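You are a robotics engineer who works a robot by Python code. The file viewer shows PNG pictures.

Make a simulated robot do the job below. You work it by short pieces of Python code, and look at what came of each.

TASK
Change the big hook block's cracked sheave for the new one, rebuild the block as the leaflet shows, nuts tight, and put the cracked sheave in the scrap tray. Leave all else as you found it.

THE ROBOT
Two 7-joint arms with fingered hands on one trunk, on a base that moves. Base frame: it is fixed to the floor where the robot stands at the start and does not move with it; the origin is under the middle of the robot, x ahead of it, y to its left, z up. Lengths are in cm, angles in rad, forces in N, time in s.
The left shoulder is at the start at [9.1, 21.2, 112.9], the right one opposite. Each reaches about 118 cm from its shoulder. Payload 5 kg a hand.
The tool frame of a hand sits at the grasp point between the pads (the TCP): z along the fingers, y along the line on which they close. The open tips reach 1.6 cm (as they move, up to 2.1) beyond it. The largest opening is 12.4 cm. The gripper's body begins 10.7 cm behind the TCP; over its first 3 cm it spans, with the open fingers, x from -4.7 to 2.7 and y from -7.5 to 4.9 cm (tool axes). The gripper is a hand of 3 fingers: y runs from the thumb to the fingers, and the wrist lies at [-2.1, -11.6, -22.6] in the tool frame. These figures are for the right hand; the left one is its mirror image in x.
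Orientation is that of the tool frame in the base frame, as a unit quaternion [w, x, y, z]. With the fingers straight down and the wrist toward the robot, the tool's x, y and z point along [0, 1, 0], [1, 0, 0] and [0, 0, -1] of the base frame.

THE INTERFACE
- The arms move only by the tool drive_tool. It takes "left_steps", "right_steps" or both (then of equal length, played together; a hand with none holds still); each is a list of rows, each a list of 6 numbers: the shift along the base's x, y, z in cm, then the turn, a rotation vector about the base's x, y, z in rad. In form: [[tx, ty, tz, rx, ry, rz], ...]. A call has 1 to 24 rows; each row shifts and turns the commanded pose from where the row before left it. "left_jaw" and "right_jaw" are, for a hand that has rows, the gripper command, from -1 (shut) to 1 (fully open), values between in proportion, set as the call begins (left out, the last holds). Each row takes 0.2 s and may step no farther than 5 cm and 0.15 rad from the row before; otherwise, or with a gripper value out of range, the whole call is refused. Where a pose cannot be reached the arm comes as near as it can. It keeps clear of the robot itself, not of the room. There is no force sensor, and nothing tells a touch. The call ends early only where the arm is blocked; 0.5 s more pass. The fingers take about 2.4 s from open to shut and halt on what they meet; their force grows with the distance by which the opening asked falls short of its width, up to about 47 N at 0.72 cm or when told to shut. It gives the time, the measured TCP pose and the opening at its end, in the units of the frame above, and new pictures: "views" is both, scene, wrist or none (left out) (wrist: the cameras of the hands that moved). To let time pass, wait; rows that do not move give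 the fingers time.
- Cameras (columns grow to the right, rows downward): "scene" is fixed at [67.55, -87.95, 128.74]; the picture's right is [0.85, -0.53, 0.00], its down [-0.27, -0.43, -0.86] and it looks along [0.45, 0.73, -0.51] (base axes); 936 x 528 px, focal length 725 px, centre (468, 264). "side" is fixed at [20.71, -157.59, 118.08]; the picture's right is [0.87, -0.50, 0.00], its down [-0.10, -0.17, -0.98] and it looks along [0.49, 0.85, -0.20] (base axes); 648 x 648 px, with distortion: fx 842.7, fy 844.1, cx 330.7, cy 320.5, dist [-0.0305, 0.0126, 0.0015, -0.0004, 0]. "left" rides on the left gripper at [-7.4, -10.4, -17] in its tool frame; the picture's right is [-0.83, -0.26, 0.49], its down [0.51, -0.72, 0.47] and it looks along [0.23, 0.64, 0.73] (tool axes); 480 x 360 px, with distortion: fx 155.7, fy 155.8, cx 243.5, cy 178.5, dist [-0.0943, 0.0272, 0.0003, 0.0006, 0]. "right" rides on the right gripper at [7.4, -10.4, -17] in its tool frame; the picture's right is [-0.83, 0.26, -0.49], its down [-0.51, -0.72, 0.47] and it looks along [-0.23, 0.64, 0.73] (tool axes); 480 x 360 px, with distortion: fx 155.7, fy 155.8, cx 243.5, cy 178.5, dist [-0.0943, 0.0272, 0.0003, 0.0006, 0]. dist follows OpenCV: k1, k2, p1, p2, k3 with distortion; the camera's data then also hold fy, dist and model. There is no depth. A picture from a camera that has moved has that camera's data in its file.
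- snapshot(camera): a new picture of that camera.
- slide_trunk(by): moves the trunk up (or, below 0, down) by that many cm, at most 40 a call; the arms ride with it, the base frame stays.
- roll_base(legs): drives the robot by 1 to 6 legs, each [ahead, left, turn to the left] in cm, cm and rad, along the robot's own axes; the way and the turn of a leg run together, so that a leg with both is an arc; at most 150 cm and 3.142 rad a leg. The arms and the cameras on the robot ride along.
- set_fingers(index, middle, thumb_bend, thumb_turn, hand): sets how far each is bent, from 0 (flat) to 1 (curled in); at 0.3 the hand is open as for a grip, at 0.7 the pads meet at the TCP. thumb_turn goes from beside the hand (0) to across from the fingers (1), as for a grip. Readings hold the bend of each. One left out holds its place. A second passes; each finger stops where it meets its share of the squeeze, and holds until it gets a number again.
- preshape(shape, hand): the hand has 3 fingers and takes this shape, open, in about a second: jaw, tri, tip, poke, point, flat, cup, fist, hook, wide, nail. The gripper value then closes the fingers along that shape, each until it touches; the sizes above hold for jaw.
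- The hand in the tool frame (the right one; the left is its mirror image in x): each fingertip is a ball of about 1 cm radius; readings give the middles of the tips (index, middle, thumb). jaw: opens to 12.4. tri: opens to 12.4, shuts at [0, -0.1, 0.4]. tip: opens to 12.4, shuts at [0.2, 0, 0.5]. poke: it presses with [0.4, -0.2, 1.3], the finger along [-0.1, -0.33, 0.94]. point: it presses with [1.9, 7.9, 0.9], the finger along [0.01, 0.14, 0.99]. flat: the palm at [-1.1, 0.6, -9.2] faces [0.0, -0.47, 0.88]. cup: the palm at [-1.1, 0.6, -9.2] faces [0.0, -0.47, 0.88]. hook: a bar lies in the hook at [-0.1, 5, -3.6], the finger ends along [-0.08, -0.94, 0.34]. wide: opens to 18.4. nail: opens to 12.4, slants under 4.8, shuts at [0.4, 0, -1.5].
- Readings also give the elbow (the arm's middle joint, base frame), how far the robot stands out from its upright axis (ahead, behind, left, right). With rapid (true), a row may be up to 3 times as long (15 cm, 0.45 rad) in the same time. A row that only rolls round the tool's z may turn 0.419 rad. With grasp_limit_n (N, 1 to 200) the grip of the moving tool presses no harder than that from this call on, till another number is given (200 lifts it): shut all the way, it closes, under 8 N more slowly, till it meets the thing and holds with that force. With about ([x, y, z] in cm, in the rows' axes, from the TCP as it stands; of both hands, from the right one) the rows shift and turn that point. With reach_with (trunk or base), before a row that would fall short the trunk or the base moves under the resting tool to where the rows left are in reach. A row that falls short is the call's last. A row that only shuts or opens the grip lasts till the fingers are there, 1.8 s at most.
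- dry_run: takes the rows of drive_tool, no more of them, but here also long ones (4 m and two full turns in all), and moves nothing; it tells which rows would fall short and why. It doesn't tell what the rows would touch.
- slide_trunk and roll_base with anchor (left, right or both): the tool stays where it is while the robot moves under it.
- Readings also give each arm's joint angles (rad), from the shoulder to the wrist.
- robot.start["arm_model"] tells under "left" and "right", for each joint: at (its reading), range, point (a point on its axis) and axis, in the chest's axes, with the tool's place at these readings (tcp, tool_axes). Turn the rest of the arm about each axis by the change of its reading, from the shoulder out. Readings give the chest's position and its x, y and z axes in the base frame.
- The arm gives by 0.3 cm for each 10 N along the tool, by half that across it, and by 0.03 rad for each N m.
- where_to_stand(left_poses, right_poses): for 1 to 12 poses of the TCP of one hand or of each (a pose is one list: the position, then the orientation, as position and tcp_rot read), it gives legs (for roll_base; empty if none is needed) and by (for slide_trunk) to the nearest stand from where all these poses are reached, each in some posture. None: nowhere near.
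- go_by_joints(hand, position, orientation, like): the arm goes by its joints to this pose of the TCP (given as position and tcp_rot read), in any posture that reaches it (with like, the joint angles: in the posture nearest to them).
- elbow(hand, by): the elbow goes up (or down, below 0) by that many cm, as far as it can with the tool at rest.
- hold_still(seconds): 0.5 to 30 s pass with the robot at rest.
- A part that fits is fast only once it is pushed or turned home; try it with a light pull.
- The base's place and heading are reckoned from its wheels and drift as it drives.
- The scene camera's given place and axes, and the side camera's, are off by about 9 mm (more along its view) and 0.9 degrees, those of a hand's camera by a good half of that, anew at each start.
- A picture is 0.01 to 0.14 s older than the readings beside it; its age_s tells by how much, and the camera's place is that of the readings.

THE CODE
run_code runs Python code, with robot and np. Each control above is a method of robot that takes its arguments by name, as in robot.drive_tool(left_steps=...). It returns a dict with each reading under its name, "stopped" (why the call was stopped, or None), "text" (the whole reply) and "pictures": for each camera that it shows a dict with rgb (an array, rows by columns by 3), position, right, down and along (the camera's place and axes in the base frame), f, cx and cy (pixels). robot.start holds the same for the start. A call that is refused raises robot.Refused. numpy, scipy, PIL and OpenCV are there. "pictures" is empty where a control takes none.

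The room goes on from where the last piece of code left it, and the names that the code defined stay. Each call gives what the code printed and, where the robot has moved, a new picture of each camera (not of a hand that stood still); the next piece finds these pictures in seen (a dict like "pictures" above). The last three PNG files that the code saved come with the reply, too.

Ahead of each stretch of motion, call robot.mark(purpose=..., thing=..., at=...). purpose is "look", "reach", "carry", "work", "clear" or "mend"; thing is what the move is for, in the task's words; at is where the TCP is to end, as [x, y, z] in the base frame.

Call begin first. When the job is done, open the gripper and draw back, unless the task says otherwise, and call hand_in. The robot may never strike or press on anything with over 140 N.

Request:
begin()

```text
The code runs in /workdir/runs/start0.
t: 0.0
left_position: [69.5, 29.71, 91.54]
left_tcp_rot: [0.001, 0.707, 0.707, 0.0]
left_grip_width: 12.35
left_shape: jaw
left_bend: [0.3, 0.3, 0.3, 0.97]
left_fingertips: [[-0.93, 7.1, 0.44], [1.59, 7.05, 0.46], [-0.03, -7.2, 0.21]]
left_joint angles: [1.178, 0.731, -0.218, 2.157, 0.716, -1.813, 0.545]
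left_elbow: [31.82, 52.42, 84.69]
right_position: [66.13, -35.26, 97.9]
right_tcp_rot: [0.0, 0.707, 0.707, 0.0]
right_grip_width: 12.35
right_shape: jaw
right_bend: [0.3, 0.3, 0.3, 0.97]
right_fingertips: [[0.88, 7.03, 0.41], [-1.62, 7.08, 0.49], [0.0, -7.21, 0.21]]
right_joint angles: [1.368, 1.164, -0.44, 2.185, -2.07, 1.574, -2.41]
right_elbow: [25.4, -64.66, 100.51]
trunk travel left (down, up): [-31.9, 24.4]
robot x, y, heading: [0.28, -0.09, 0.001]
stands out: [79.0, 29.1, 62.0, 74.0]
chest position: [7.45, 0.06, 113.97]
chest axes: [[0.8285, 0.0, -0.56], [0.0, 1.0, 0.0], [0.56, 0.0, 0.8285]]
at 0 s; pictures: scene, right, left, side
```

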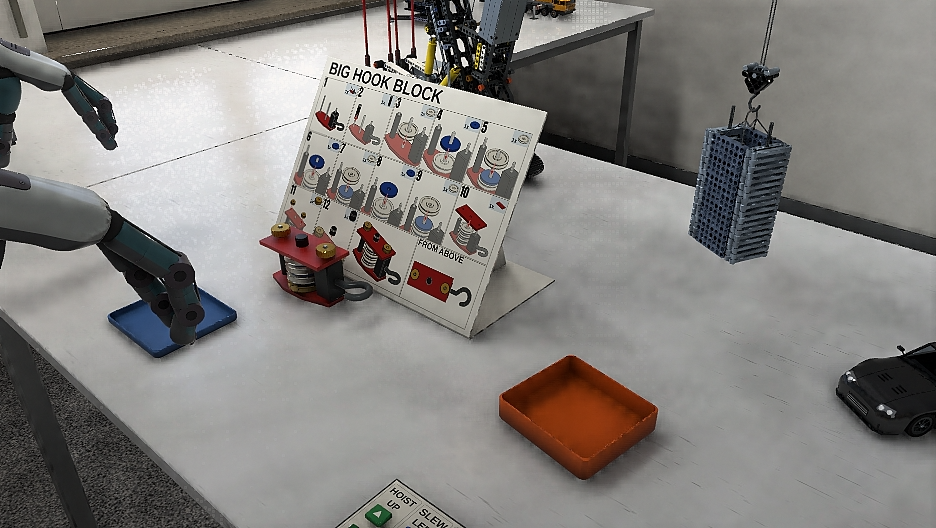

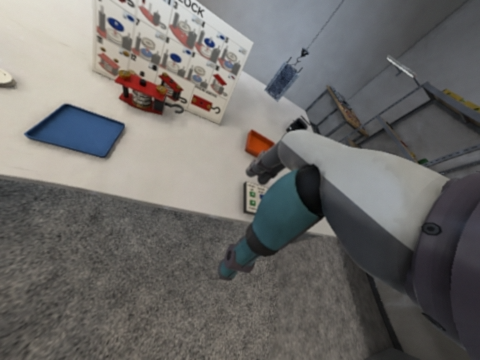

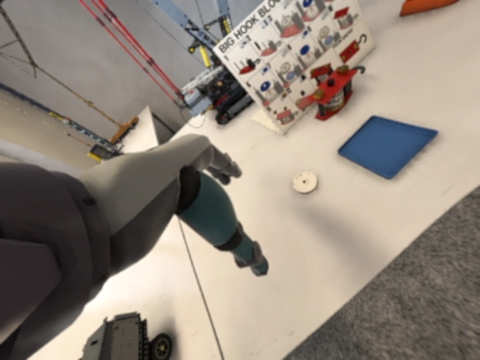

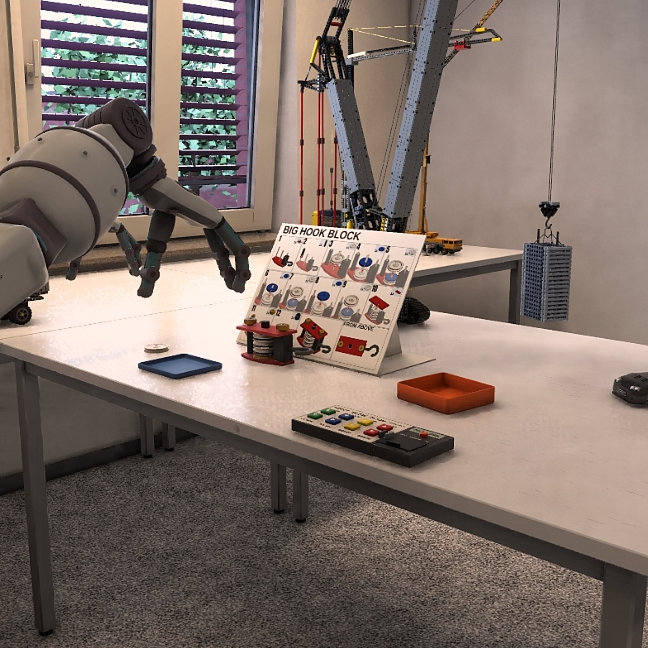

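```python
from PIL import Image
import cv2, os
print(os.getcwd())
P=robot.start['pictures']
for k,v in P.items():
    print(k,{a:b for a,b in v.items() if a!='rgb'})
def crop(img,box,s,name):
    im=Image.fromarray(np.asarray(img).astype(np.uint8)).crop(box)
    im=im.resize((int(im.width*s),int(im.height*s)),Image.LANCZOS); im.save(name)
crop(P['scene']['rgb'],(270,50,560,345),4,'a.png')
crop(P['scene']['rgb'],(245,205,390,320),8,'b.png')
crop(P['side']['rgb'],(130,210,450,400),4,'c.png')
print(robot.start.keys())
print(robot.start['arm_model'])
```

```text
/workdir/runs/start0
scene {'position': array([ 67.55, -87.95, 128.74]), 'right': array([ 0.8509, -0.5253,  0.    ]), 'down': array([-0.2672, -0.4328, -0.861 ]), 'along': array([ 0.4523,  0.7326, -0.5086]), 'f': 725.3, 'cx': 468.0, 'cy': 264.0, 'age_s': 0.079}
right {'position': array([ 55.79, -27.87, 114.89]), 'right': array([ 0.2612, -0.8303,  0.4923]), 'down': array([-0.7212, -0.5069, -0.4722]), 'along': array([ 0.6416, -0.2317, -0.7312]), 'f': 155.7, 'cx': 243.5, 'cy': 178.5, 'fy': 155.8, 'dist': array([-0.0943,  0.0272,  0.0003,  0.0006,  0.    ]), 'model': 'radial', 'age_s': 0.032}
left {'position': array([ 59.04,  22.51, 108.72]), 'right': array([-0.2614, -0.8308, -0.4914]), 'down': array([-0.7227,  0.506 , -0.4709]), 'along': array([ 0.6398,  0.2321, -0.7327]), 'f': 155.7, 'cx': 243.5, 'cy': 178.5, 'fy': 155.8, 'dist': array([-0.0943,  0.0272,  0.0003,  0.0006,  0.    ]), 'model': 'radial', 'age_s': 0.053}
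side {'position': array([  20.71, -157.59,  118.08]), 'right': array([ 0.8682, -0.4963,  0.    ]), 'down': array([-0.0977, -0.1709, -0.9804]), 'along': array([ 0.4866,  0.8512, -0.1969]), 'f': 842.7, 'cx': 330.7, 'cy': 320.5, 'fy': 844.1, 'dist': array([-0.0305,  0.0126,  0.0015, -0.0004,  0.    ]), 'model': 'radial', 'age_s': 0.083}
dict_keys(['stopped', 'text', 't', 'left_position', 'left_tcp_rot', 'left_grip_width', 'left_shape', 'left_bend', 'left_fingertips', 'left_joint angles', 'left_elbow', 'right_position', 'right_tcp_rot', 'right_grip_width', 'right_shape', 'right_bend', 'right_fingertips', 'right_joint angles', 'right_elbow', 'trunk travel left (down, up)', 'robot x, y, heading', 'stands out', 'chest position', 'chest axes', 'pictures', 'arm_model'])
{'left': {'at': [1.1781, 0.73077, -0.21817, 2.15653, 0.71593, -1.81357, 0.54542], 'range': [[-1.15192, 2.96706], [-0.40143, 2.56563], [-2.56563, 2.56563], [0.03491, 2.51327], [-2.86234, 2.86234], [-2.00713, 2.00713], [-3.00197, 3.00197]], 'point': [[2.0, 12.79, 0.0], [2.0, 21.17, 0.0], [11.87, 30.75, -4.09], [36.73, 52.53, -10.59], [40.39, 47.09, 2.44], [41.66, 31.98, 28.35], [46.86, 31.98, 26.57]], 'axis': [[0.0, -1.0, 0.0], [0.3826, 0.0, 0.9239], [-0.688, -0.6675, 0.2849], [0.5193, -0.727, -0.4493], [-0.0422, 0.5033, -0.8631], [-0.1684, -0.8551, -0.4904], [-0.9458, 0.0, 0.3249]], 'slides': [False, False, False, False, False, False, False], 'tcp': [63.88, 29.84, 16.15], 'tool_axes': [[-0.0001, 1.0, -0.0002], [0.8286, 0.0002, 0.5598], [0.5598, -0.0001, -0.8286]]}, 'right': {'at': [1.36816, 1.16379, -0.4407, 2.1855, -2.06961, 1.57429, -2.41065], 'range': [[-1.15192, 2.96706], [-0.40143, 2.56563], [-2.56563, 2.56563], [0.03491, 2.51327], [-2.86234, 2.86234], [-2.00713, 2.00713], [-3.00197, 3.00197]], 'point': [[2.0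, -12.8, 0.0], [2.0, -21.17, 0.0], [7.57, -34.35, -1.14], [22.58, -64.5, -0.91], [28.26, -57.41, 10.49], [35.42, -37.36, 31.67], [40.63, -37.36, 29.89]], 'axis': [[0.0, -1.0, 0.0], [-0.2012, 0.0, -0.9795], [0.3878, -0.9183, -0.0797], [-0.7277, -0.3581, 0.585], [0.2385, 0.6676, 0.7053], [-0.2166, 0.7445, -0.6314], [0.9459, 0.0, -0.3246]], 'slides': [False, False, False, False, False, False, False], 'tcp': [57.65, -35.23, 19.47], 'tool_axes': [[0.0001, 1.0, 0.0], [0.8284, -0.0001, 0.5601], [0.5601, 0.0, -0.8284]]}}
at 0 s; pictures: a.png, b.png, c.png
```

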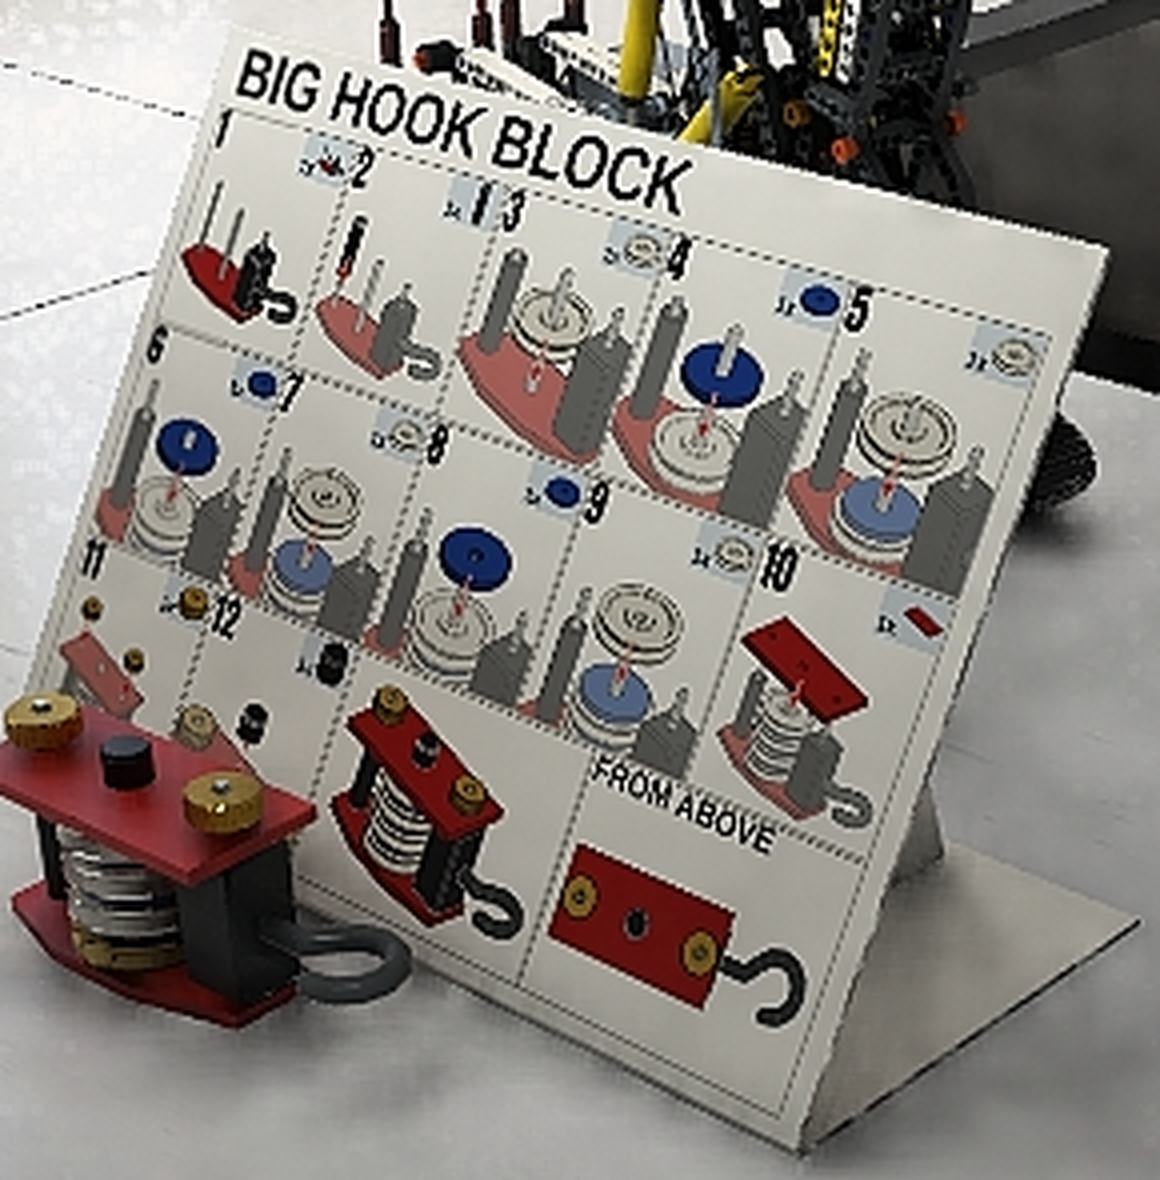

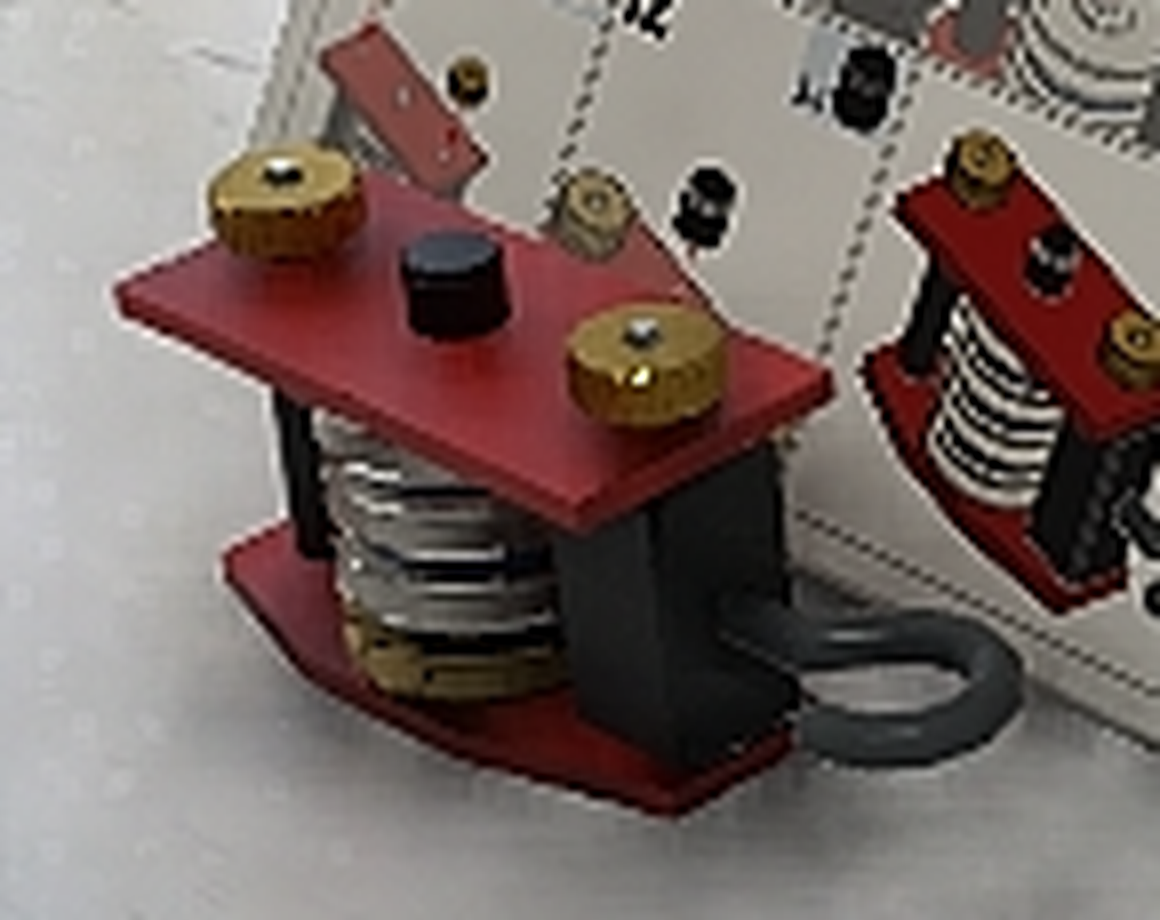

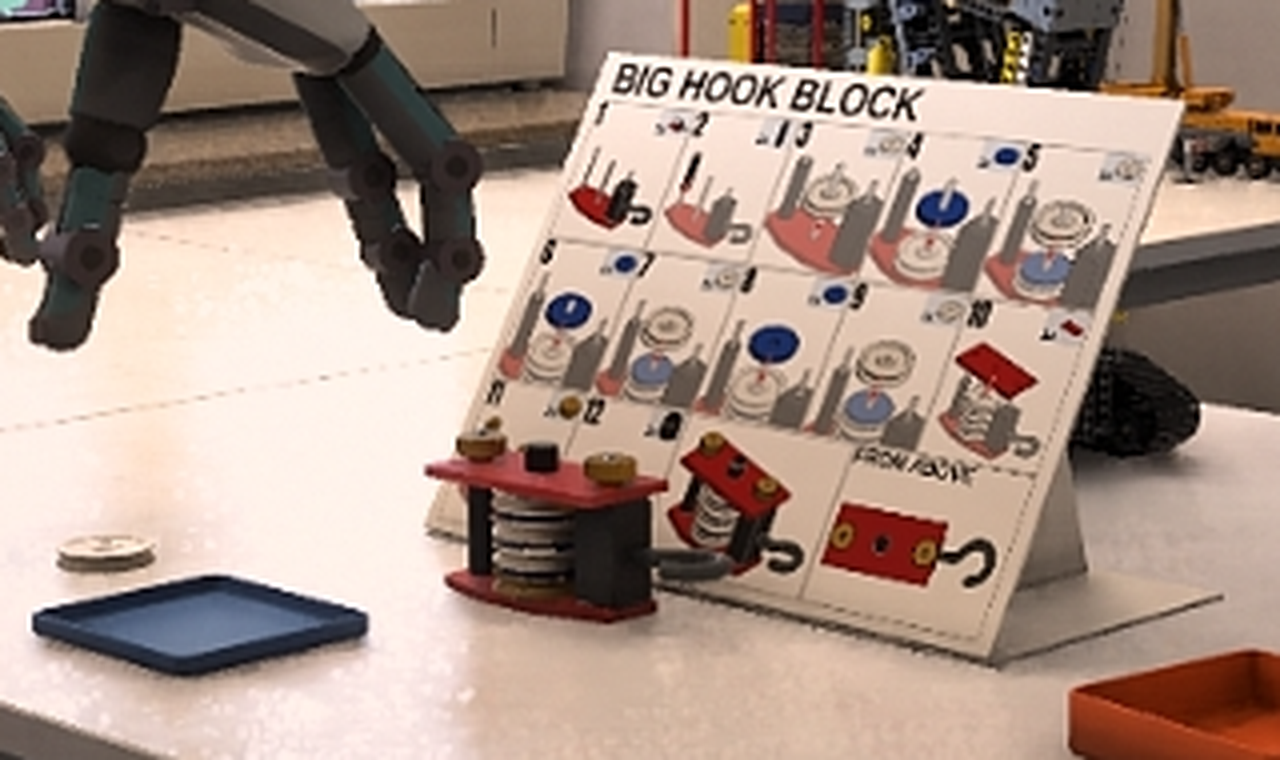

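```python
from scipy.spatial.transform import Rotation as Rot
from scipy.optimize import least_squares
def camK(c):
    K=np.array([[c['f'],0,c['cx']],[0,c.get('fy',c['f']),c['cy']],[0,0,1.]])
    d=np.array(c.get('dist',np.zeros(5)),float)
    return K,d
def camR(c): return np.array([c['right'],c['down'],c['along']],float)
def proj(c,X):
    X=np.atleast_2d(np.array(X,float)); K,d=camK(c)
    Y=(X-c['position'])@camR(c).T
    x=Y[:,0]/Y[:,2]; y=Y[:,1]/Y[:,2]; r2=x*x+y*y
    k=1+d[0]*r2+d[1]*r2*r2+d[4]*r2**3
    xd=x*k+2*d[2]*x*y+d[3]*(r2+2*x*x); yd=y*k+d[2]*(r2+2*y*y)+2*d[3]*x*y
    return np.c_[K[0,0]*xd+K[0,2],K[1,1]*yd+K[1,2]]
def ray(c,uv):
    K,d=camK(c)
    p=cv2.undistortPointsIter(np.array(uv,float).reshape(-1,1,2),K,d,None,None,(cv2.TERM_CRITERIA_COUNT|cv2.TERM_CRITERIA_EPS,100,1e-10)).reshape(-1,2)
    v=np.c_[p,np.ones(len(p))]@camR(c)
    v/=np.linalg.norm(v,axis=1)[:,None]
    return v[0] if len(v)==1 else v
def onz(c,uv,z):
    v=ray(c,uv); o=np.array(c['position'],float)
    if v.ndim==1: return o+v*(z-o[2])/v[2]
    return o+v*((z-o[2])/v[:,2])[:,None]
def tri(obs):
    A=np.zeros((3,3));b=np.zeros(3)
    for c,uv in obs:
        v=ray(c,uv);M=np.eye(3)-np.outer(v,v);A+=M;b+=M@c['position']
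    X=np.linalg.solve(A,b)
    return X,[np.round(proj(c,X)[0]-uv,1) for c,uv in obs]
np.set_printoptions(precision=2,suppress=True,linewidth=150)
def sb(x,y): return (245+x/8-0.5,205+y/8-0.5)
def sc(x,y): return (130+x/4-0.5,210+y/4-0.5)
S,D=P['scene'],P['side']
for n,a,b in [('nutL',sb(283,172),sc(481,435)),('nutR',sb(643,331),sc(610,455)),('cap',sb(452,252),sc(541,445)),('plate c1',sb(115,290),sc(425,467)),('plate c2',sb(580,503),sc(608,492)),('plate c3',sb(830,372),sc(668,480)),('bot c',sb(678,815),sc(610,622)),('bot c1',sb(222,575),sc(446,586))]:
    print(n,*tri([(S,a),(D,b)]))
for n,a,b in [('blue tray near',(158,357),sc(182,673)),('blue tray l',(107,317),sc(33,620)),('blue tray r',(238,313),sc(369,620)),('leaf corner',(470,338),sc(993,662)),('leaf top',(547,111),sc(1184,101)),('leaf topl',(328,56),sc(609,52)),('or l',(499,396),(397,383)),('or r',(658,408),(495,387)),('or near',(585,462),(447,397)),('or far',(571,355),(445,372))]:
    print(n,*tri([(S,a),(D,b)]))
print(tri([(D,sc(105,545)),(P['left'],(305,181))]))
crop(P['left']['rgb'],(270,40,450,210),6,'a.png')
crop(P['right']['rgb'],(0,40,240,170),5,'b.png')
crop(P['side']['rgb'],(225,305,325,375),11,'c.png')
```

```text
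nutL [90.93 -1.88 84.24] [array([-2.7, -1.1]), array([1.6, 0.8])]
nutR [ 93.79 -10.81  84.55] [array([-2.1, -0.7]), array([1.3, 0.5])]
cap [92.23 -6.31 84.38] [array([-2.7, -1. ]), array([1.7, 0.7])]
plate c1 [87.9  -1.67 82.81] [array([-3. , -1.2]), array([1.8, 0.9])]
plate c2 [ 91.68 -14.12  83.64] [array([0.5, 0.1]), array([-0.2, -0.1])]
plate c3 [ 96.74 -11.19  83.09] [array([-1.5, -0.4]), array([0.9, 0.3])]
bot c [ 93.01 -12.13  76.45] [array([-1.9, -0.5]), array([1.2, 0.4])]
bot c1 [89.25 -0.66 76.26] [array([-2. , -0.7]), array([1.3, 0.6])]
blue tray near [ 71.73 -10.49  76.07] [array([-5.3, -2.1]), array([3. , 1.7])]
blue tray l [67.97  0.7  76.6 ] [array([-4.7, -2.2]), array([2.6, 1.8])]
blue tray r [82.3  -7.57 76.75] [array([-3.9, -1.4]), array([2.4, 1.1])]
leaf corner [105.   -27.91  76.57] [array([0.7, 0. ]), array([-0.5, -0. ])]
leaf top [116.45 -26.13 102.34] [array([ 2.9, -0.4]), array([-1.7,  0.3])]
leaf topl [104.15   9.32 102.45] [array([-3. , -1.6]), array([1.8, 1.1])]
or l [100.81 -40.45  78.62] [array([1.2, 0. ]), array([-0.7,  0. ])]
or r [114.07 -50.36  78.37] [array([ 3.9, -0.6]), array([-2.2,  0.6])]
or near [102.29 -52.59  78.98] [array([ 2. , -0.1]), array([-1.1,  0.1])]
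or far [111.65 -39.3   78.84] [array([ 4.3, -0.3]), array([-2.6,  0.3])]
(array([77.27, 19.29, 75.96]), [array([ 0.2, -0.1]), array([0.1, 0.2])])
at 0 s; pictures: a.png, b.png, c.png
```

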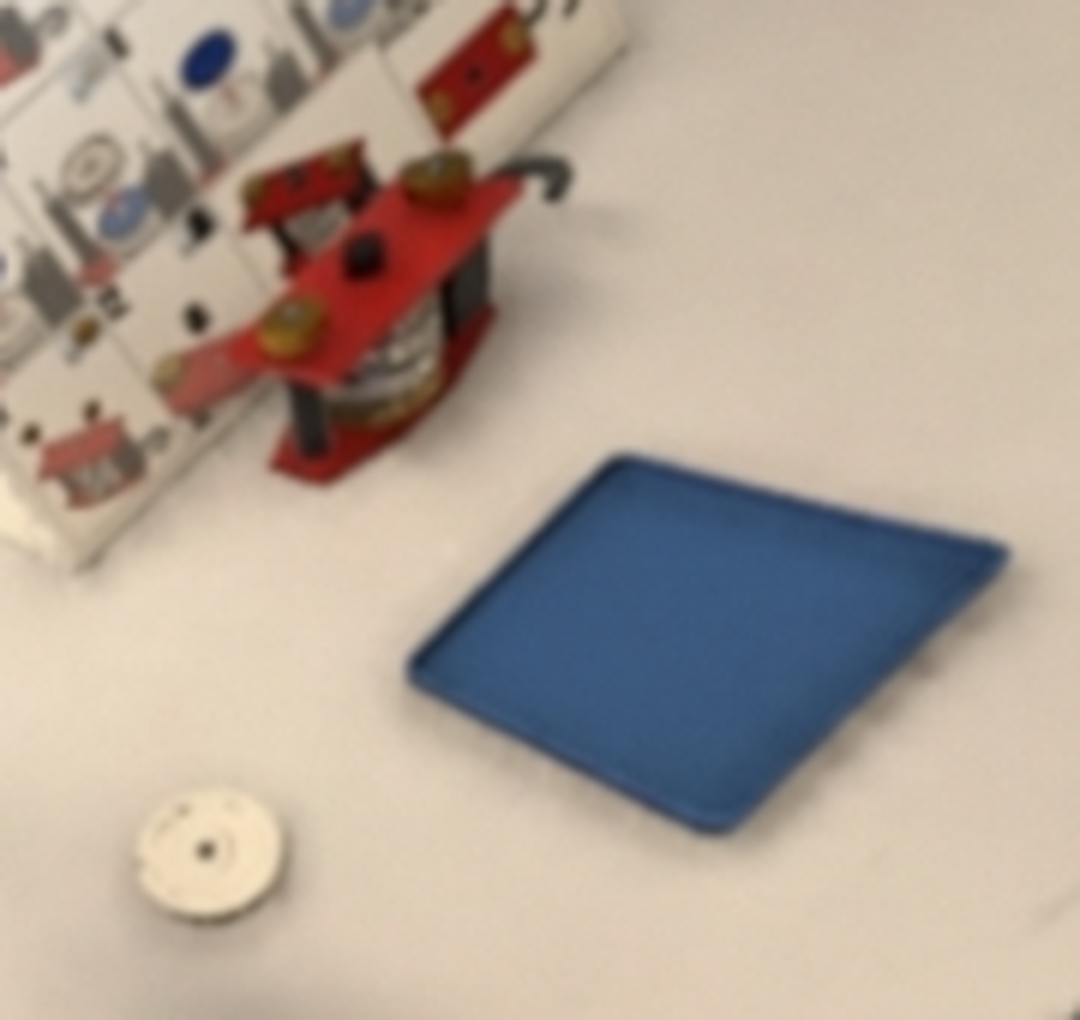

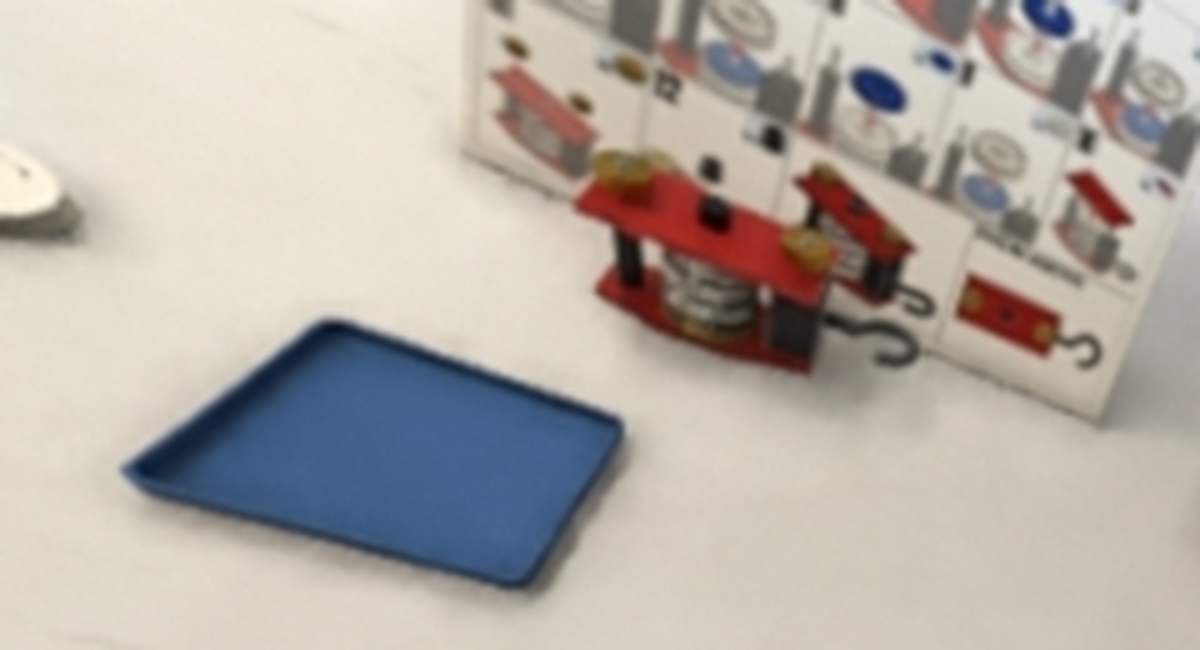

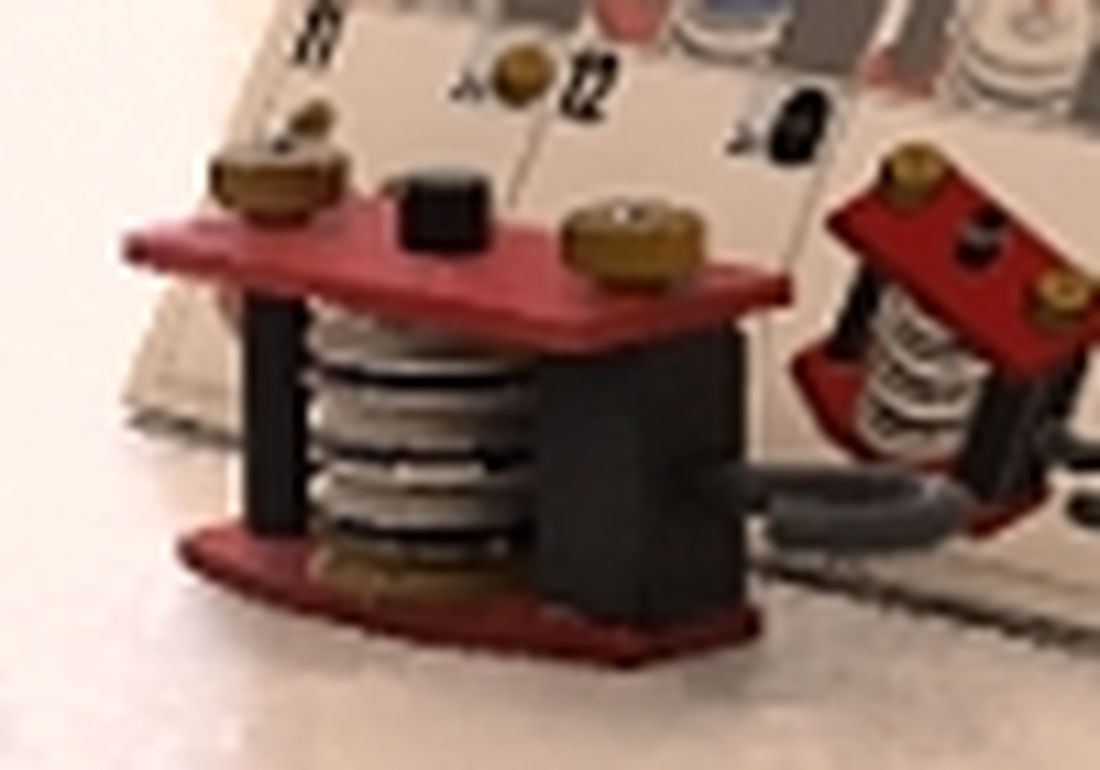

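```python
print(onz(S,[(0,312),(230,527),(120,425)],75))
R0=np.array([[0,1,0],[1,0,0],[0,0,-1.]])
def Rz(a): return Rot.from_rotvec([0,0,a]).as_matrix()
def q2R(q): return Rot.from_quat([q[1],q[2],q[3],q[0]]).as_matrix()
def R2q(R):
    q=Rot.from_matrix(R).as_quat(); return [q[3],q[0],q[1],q[2]]
def rv(R): return Rot.from_matrix(R).as_rotvec()
def Rv(v): return Rot.from_rotvec(v).as_matrix()
st=robot.start
pL=np.array(st['left_position']);pR=np.array(st['right_position'])
for tgt in ([90.9,-1.9,84],[93.8,-10.8,84]):
  for sgn in (1,-1):
    rows=[list(np.array(tgt)-pL)+[0,0,0]]+[[0,0,0,0,0,sgn*0.2]]*16
    r=robot.dry_run(left_steps=rows); print(tgt,sgn,r['text'])
print(r.keys())
```

```text
[[ 56.68  11.14  75.  ]
 [ 72.54 -38.97  75.  ]
 [ 66.38 -19.71  75.  ]]
[90.9, -1.9, 84] 1 left hand would fall short: row 12, 13, 14, 15, 16, 17 (row 12: joint 6 at its end (1 is at the shoulder); short by 0.2 cm and 0.105 rad; no clear posture reaches the last pose from here; it does with the base 10.0 cm ahead and 0.0 to the left and the trunk moved by -15.0; it does with the tool turned by [0.035, -0.524, 0.0] rad about the base axes; with reach_with the robot looks for a place from which the rows are in reach)
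left fingertips at the last pose, as now bent (base frame): [[83.7, -1.3, 83.6], [83.8, -3.8, 83.5], [98.0, -1.3, 83.8]]
[90.9, -1.9, 84] -1 left hand would fall short: row 13, 14, 15, 16, 17 (row 13: the arm is stretched; short by 0.2 cm and 0.105 rad; no clear posture reaches the last pose from here; it does with the base 10.0 cm ahead and 0.0 to the left and the trunk moved by -15.0; it does with the tool turned by [-0.035, -0.524, 0.0] rad about the base axes; with reach_with the robot looks for a place from which the rows are in reach)
left fingertips at the last pose, as now bent (base frame): [[83.8, -0.5, 83.6], [83.6, -2.9, 83.5], [98.0, -2.2, 83.8]]
[93.8, -10.8, 84] 1 left hand would fall short: row 9, 10, 11, 12, 13, 14, 15, 16, 17 (row 9: joint 2 at its end (1 is at the shoulder); short by 0.2 cm and 0.105 rad; no clear posture reaches the last pose from here; it does with the base 20.0 cm ahead and 0.0 to the left; with reach_with the robot looks for a place from which the rows are in reach)
left fingertips at the last pose, as now bent (base frame): [[86.6, -10.2, 83.6], [86.7, -12.7, 83.5], [100.9, -10.2, 83.8]]
[93.8, -10.8, 84] -1 left hand would fall short: row 11, 12, 13, 14, 15, 16, 17 (row 11: the arm is stretched; short by 0.1 cm and 0.175 rad; no clear posture reaches the last pose from here; it does with the base 20.0 cm ahead and 0.0 to the left; with reach_with the robot looks for a place from which the rows are in reach)
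left fingertips at the last pose, as now bent (base frame): [[86.7, -9.4, 83.6], [86.5, -11.8, 83.5], [100.9, -11.1, 83.8]]
dict_keys(['stopped', 'text', 'left hand would fall short', 'left fingertips at the last pose, as now bent (base frame)', 'pictures'])
at 0 s; pictures: scene, side
```

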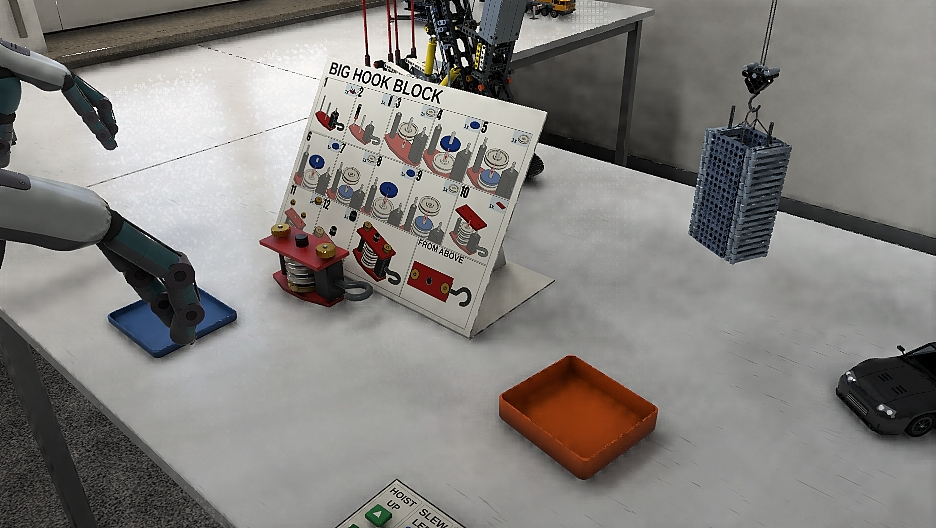

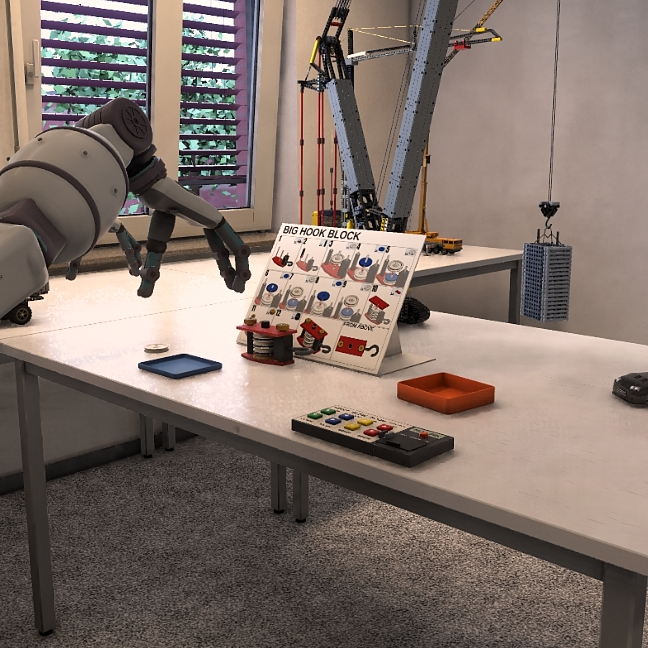

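```python
def draw(c,box,s,name,pts=None,lines=None,grid=0,gamma=1.0,interp=cv2.INTER_CUBIC):
    x0,y0,x1,y1=[int(round(b)) for b in box]
    img=np.asarray(c['rgb']).astype(np.uint8)
    img=np.asarray(Image.fromarray(img).crop((x0,y0,x1,y1)))
    if gamma!=1: img=(255*(img/255.)**gamma).astype(np.uint8)
    im=np.ascontiguousarray(cv2.resize(img,None,fx=s,fy=s,interpolation=interp))
    T=lambda uv:(np.atleast_2d(uv)-[x0,y0]+0.5)*s-0.5
    if grid:
        for x in range((x0//grid+1)*grid,x1,grid):
            X=int(T([x,0])[0,0]); cv2.line(im,(X,0),(X,10),(0,255,0),1); cv2.putText(im,str(x),(X-12,22),0,0.4,(0,255,0),1)
        for y in range((y0//grid+1)*grid,y1,grid):
            Y=int(T([0,y])[0,1]); cv2.line(im,(0,Y),(10,Y),(0,255,0),1); cv2.putText(im,str(y),(12,Y+4),0,0.4,(0,255,0),1)
    if pts is not None:
        for p in T(proj(c,pts)): cv2.drawMarker(im,(int(round(p[0])),int(round(p[1]))),(0,255,0),cv2.MARKER_CROSS,9,1)
    for L in (lines or []):
        q=T(proj(c,L)); cv2.polylines(im,[np.round(q*16).astype(np.int32)],False,(0,255,255),1,cv2.LINE_AA,4)
    if name: Image.fromarray(im).save(name)
    return im
def tips(r,h):
    return np.array(r[h+'_position'])+np.array(r[h+'_fingertips'])@q2R(r[h+'_tcp_rot']).T
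tp=np.r_[tips(st,'left'),tips(st,'right')]
draw(D,(50,90,280,310),5,'a.png',pts=tp,gamma=0.7)
draw(S,(0,30,260,370),3.5,'b.png',pts=tp,gamma=0.7)
draw(S,(365,95,535,255),7,'c.png')
```

```text
at 0 s; pictures: a.png, b.png, c.png
```

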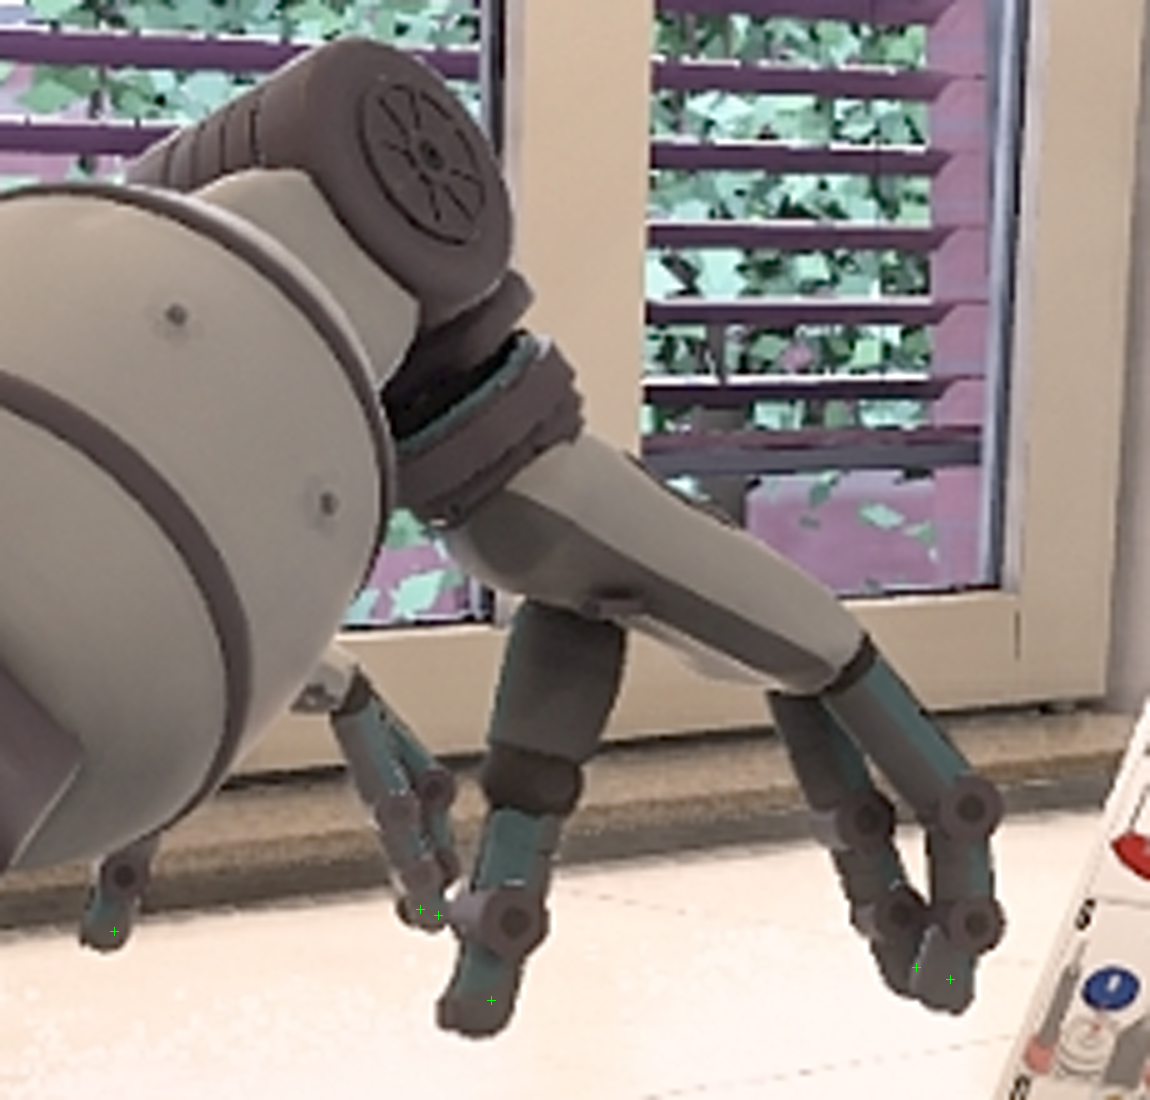

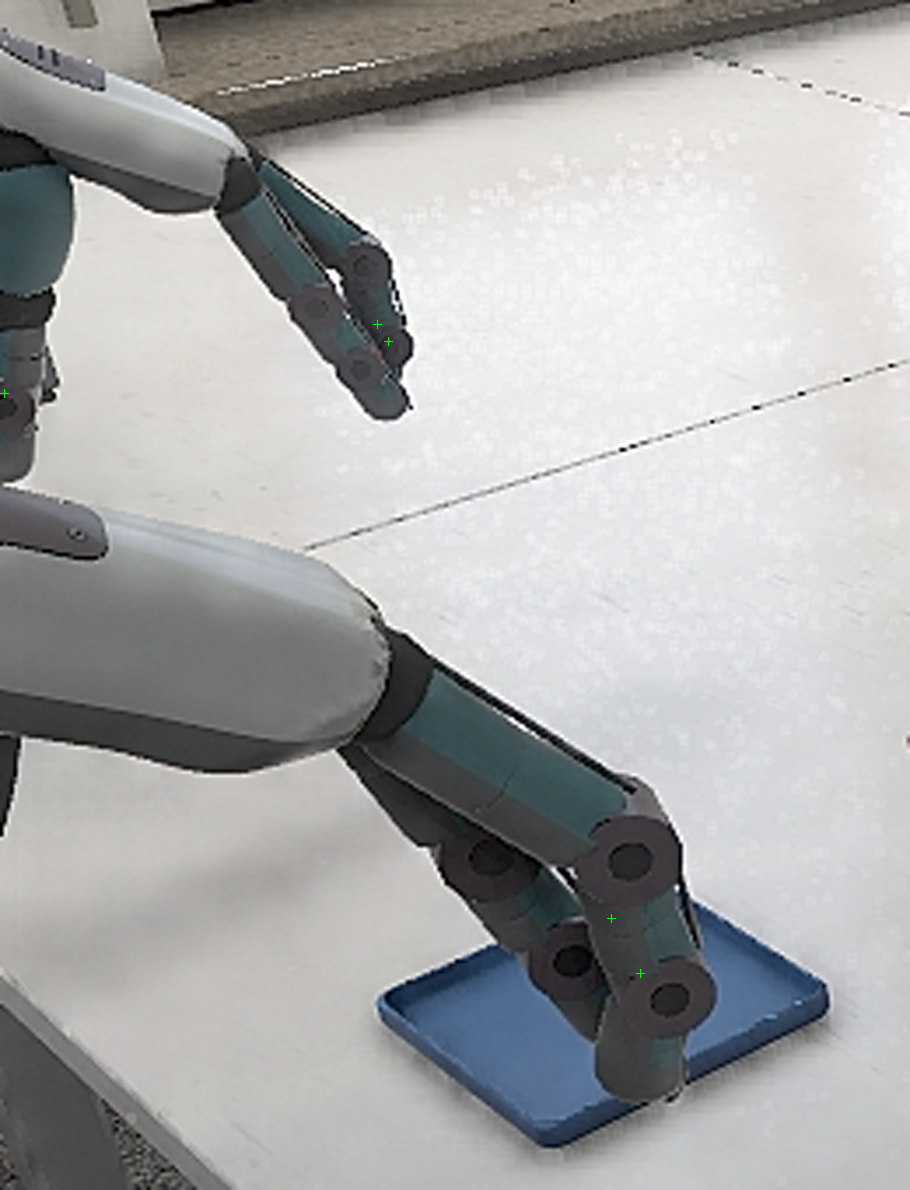

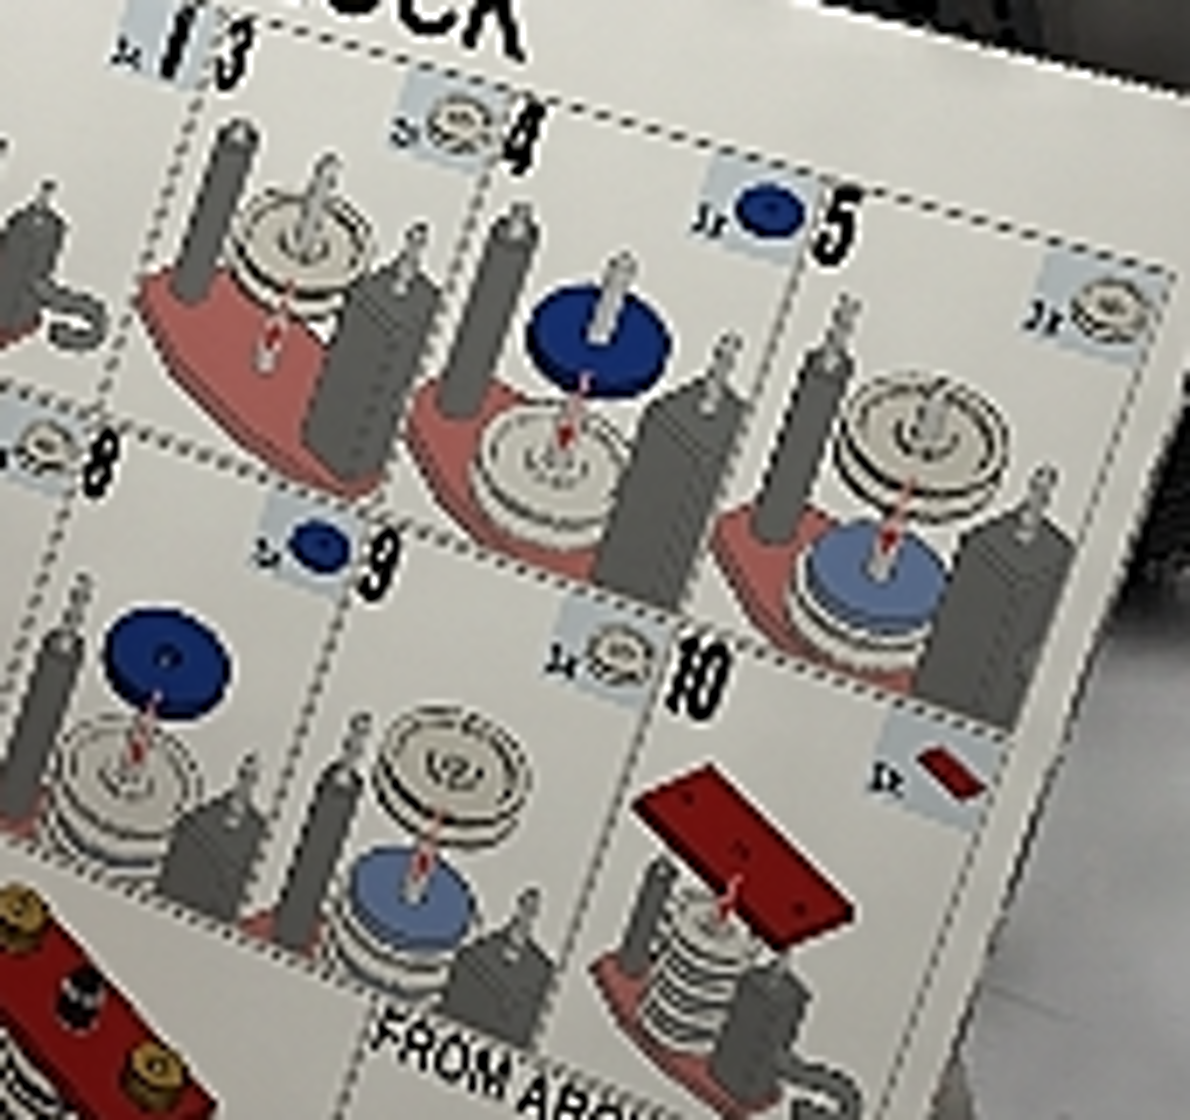

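```python
draw(P['left'],(190,0,470,290),4,'a.png',pts=tips(st,'left'),grid=20)
draw(P['right'],(60,0,340,290),4,'b.png',pts=tips(st,'right'),grid=20)
draw(S,(90,200,400,380),4,'c.png',grid=20)
```

```text
at 0 s; pictures: a.png, b.png, c.png
```

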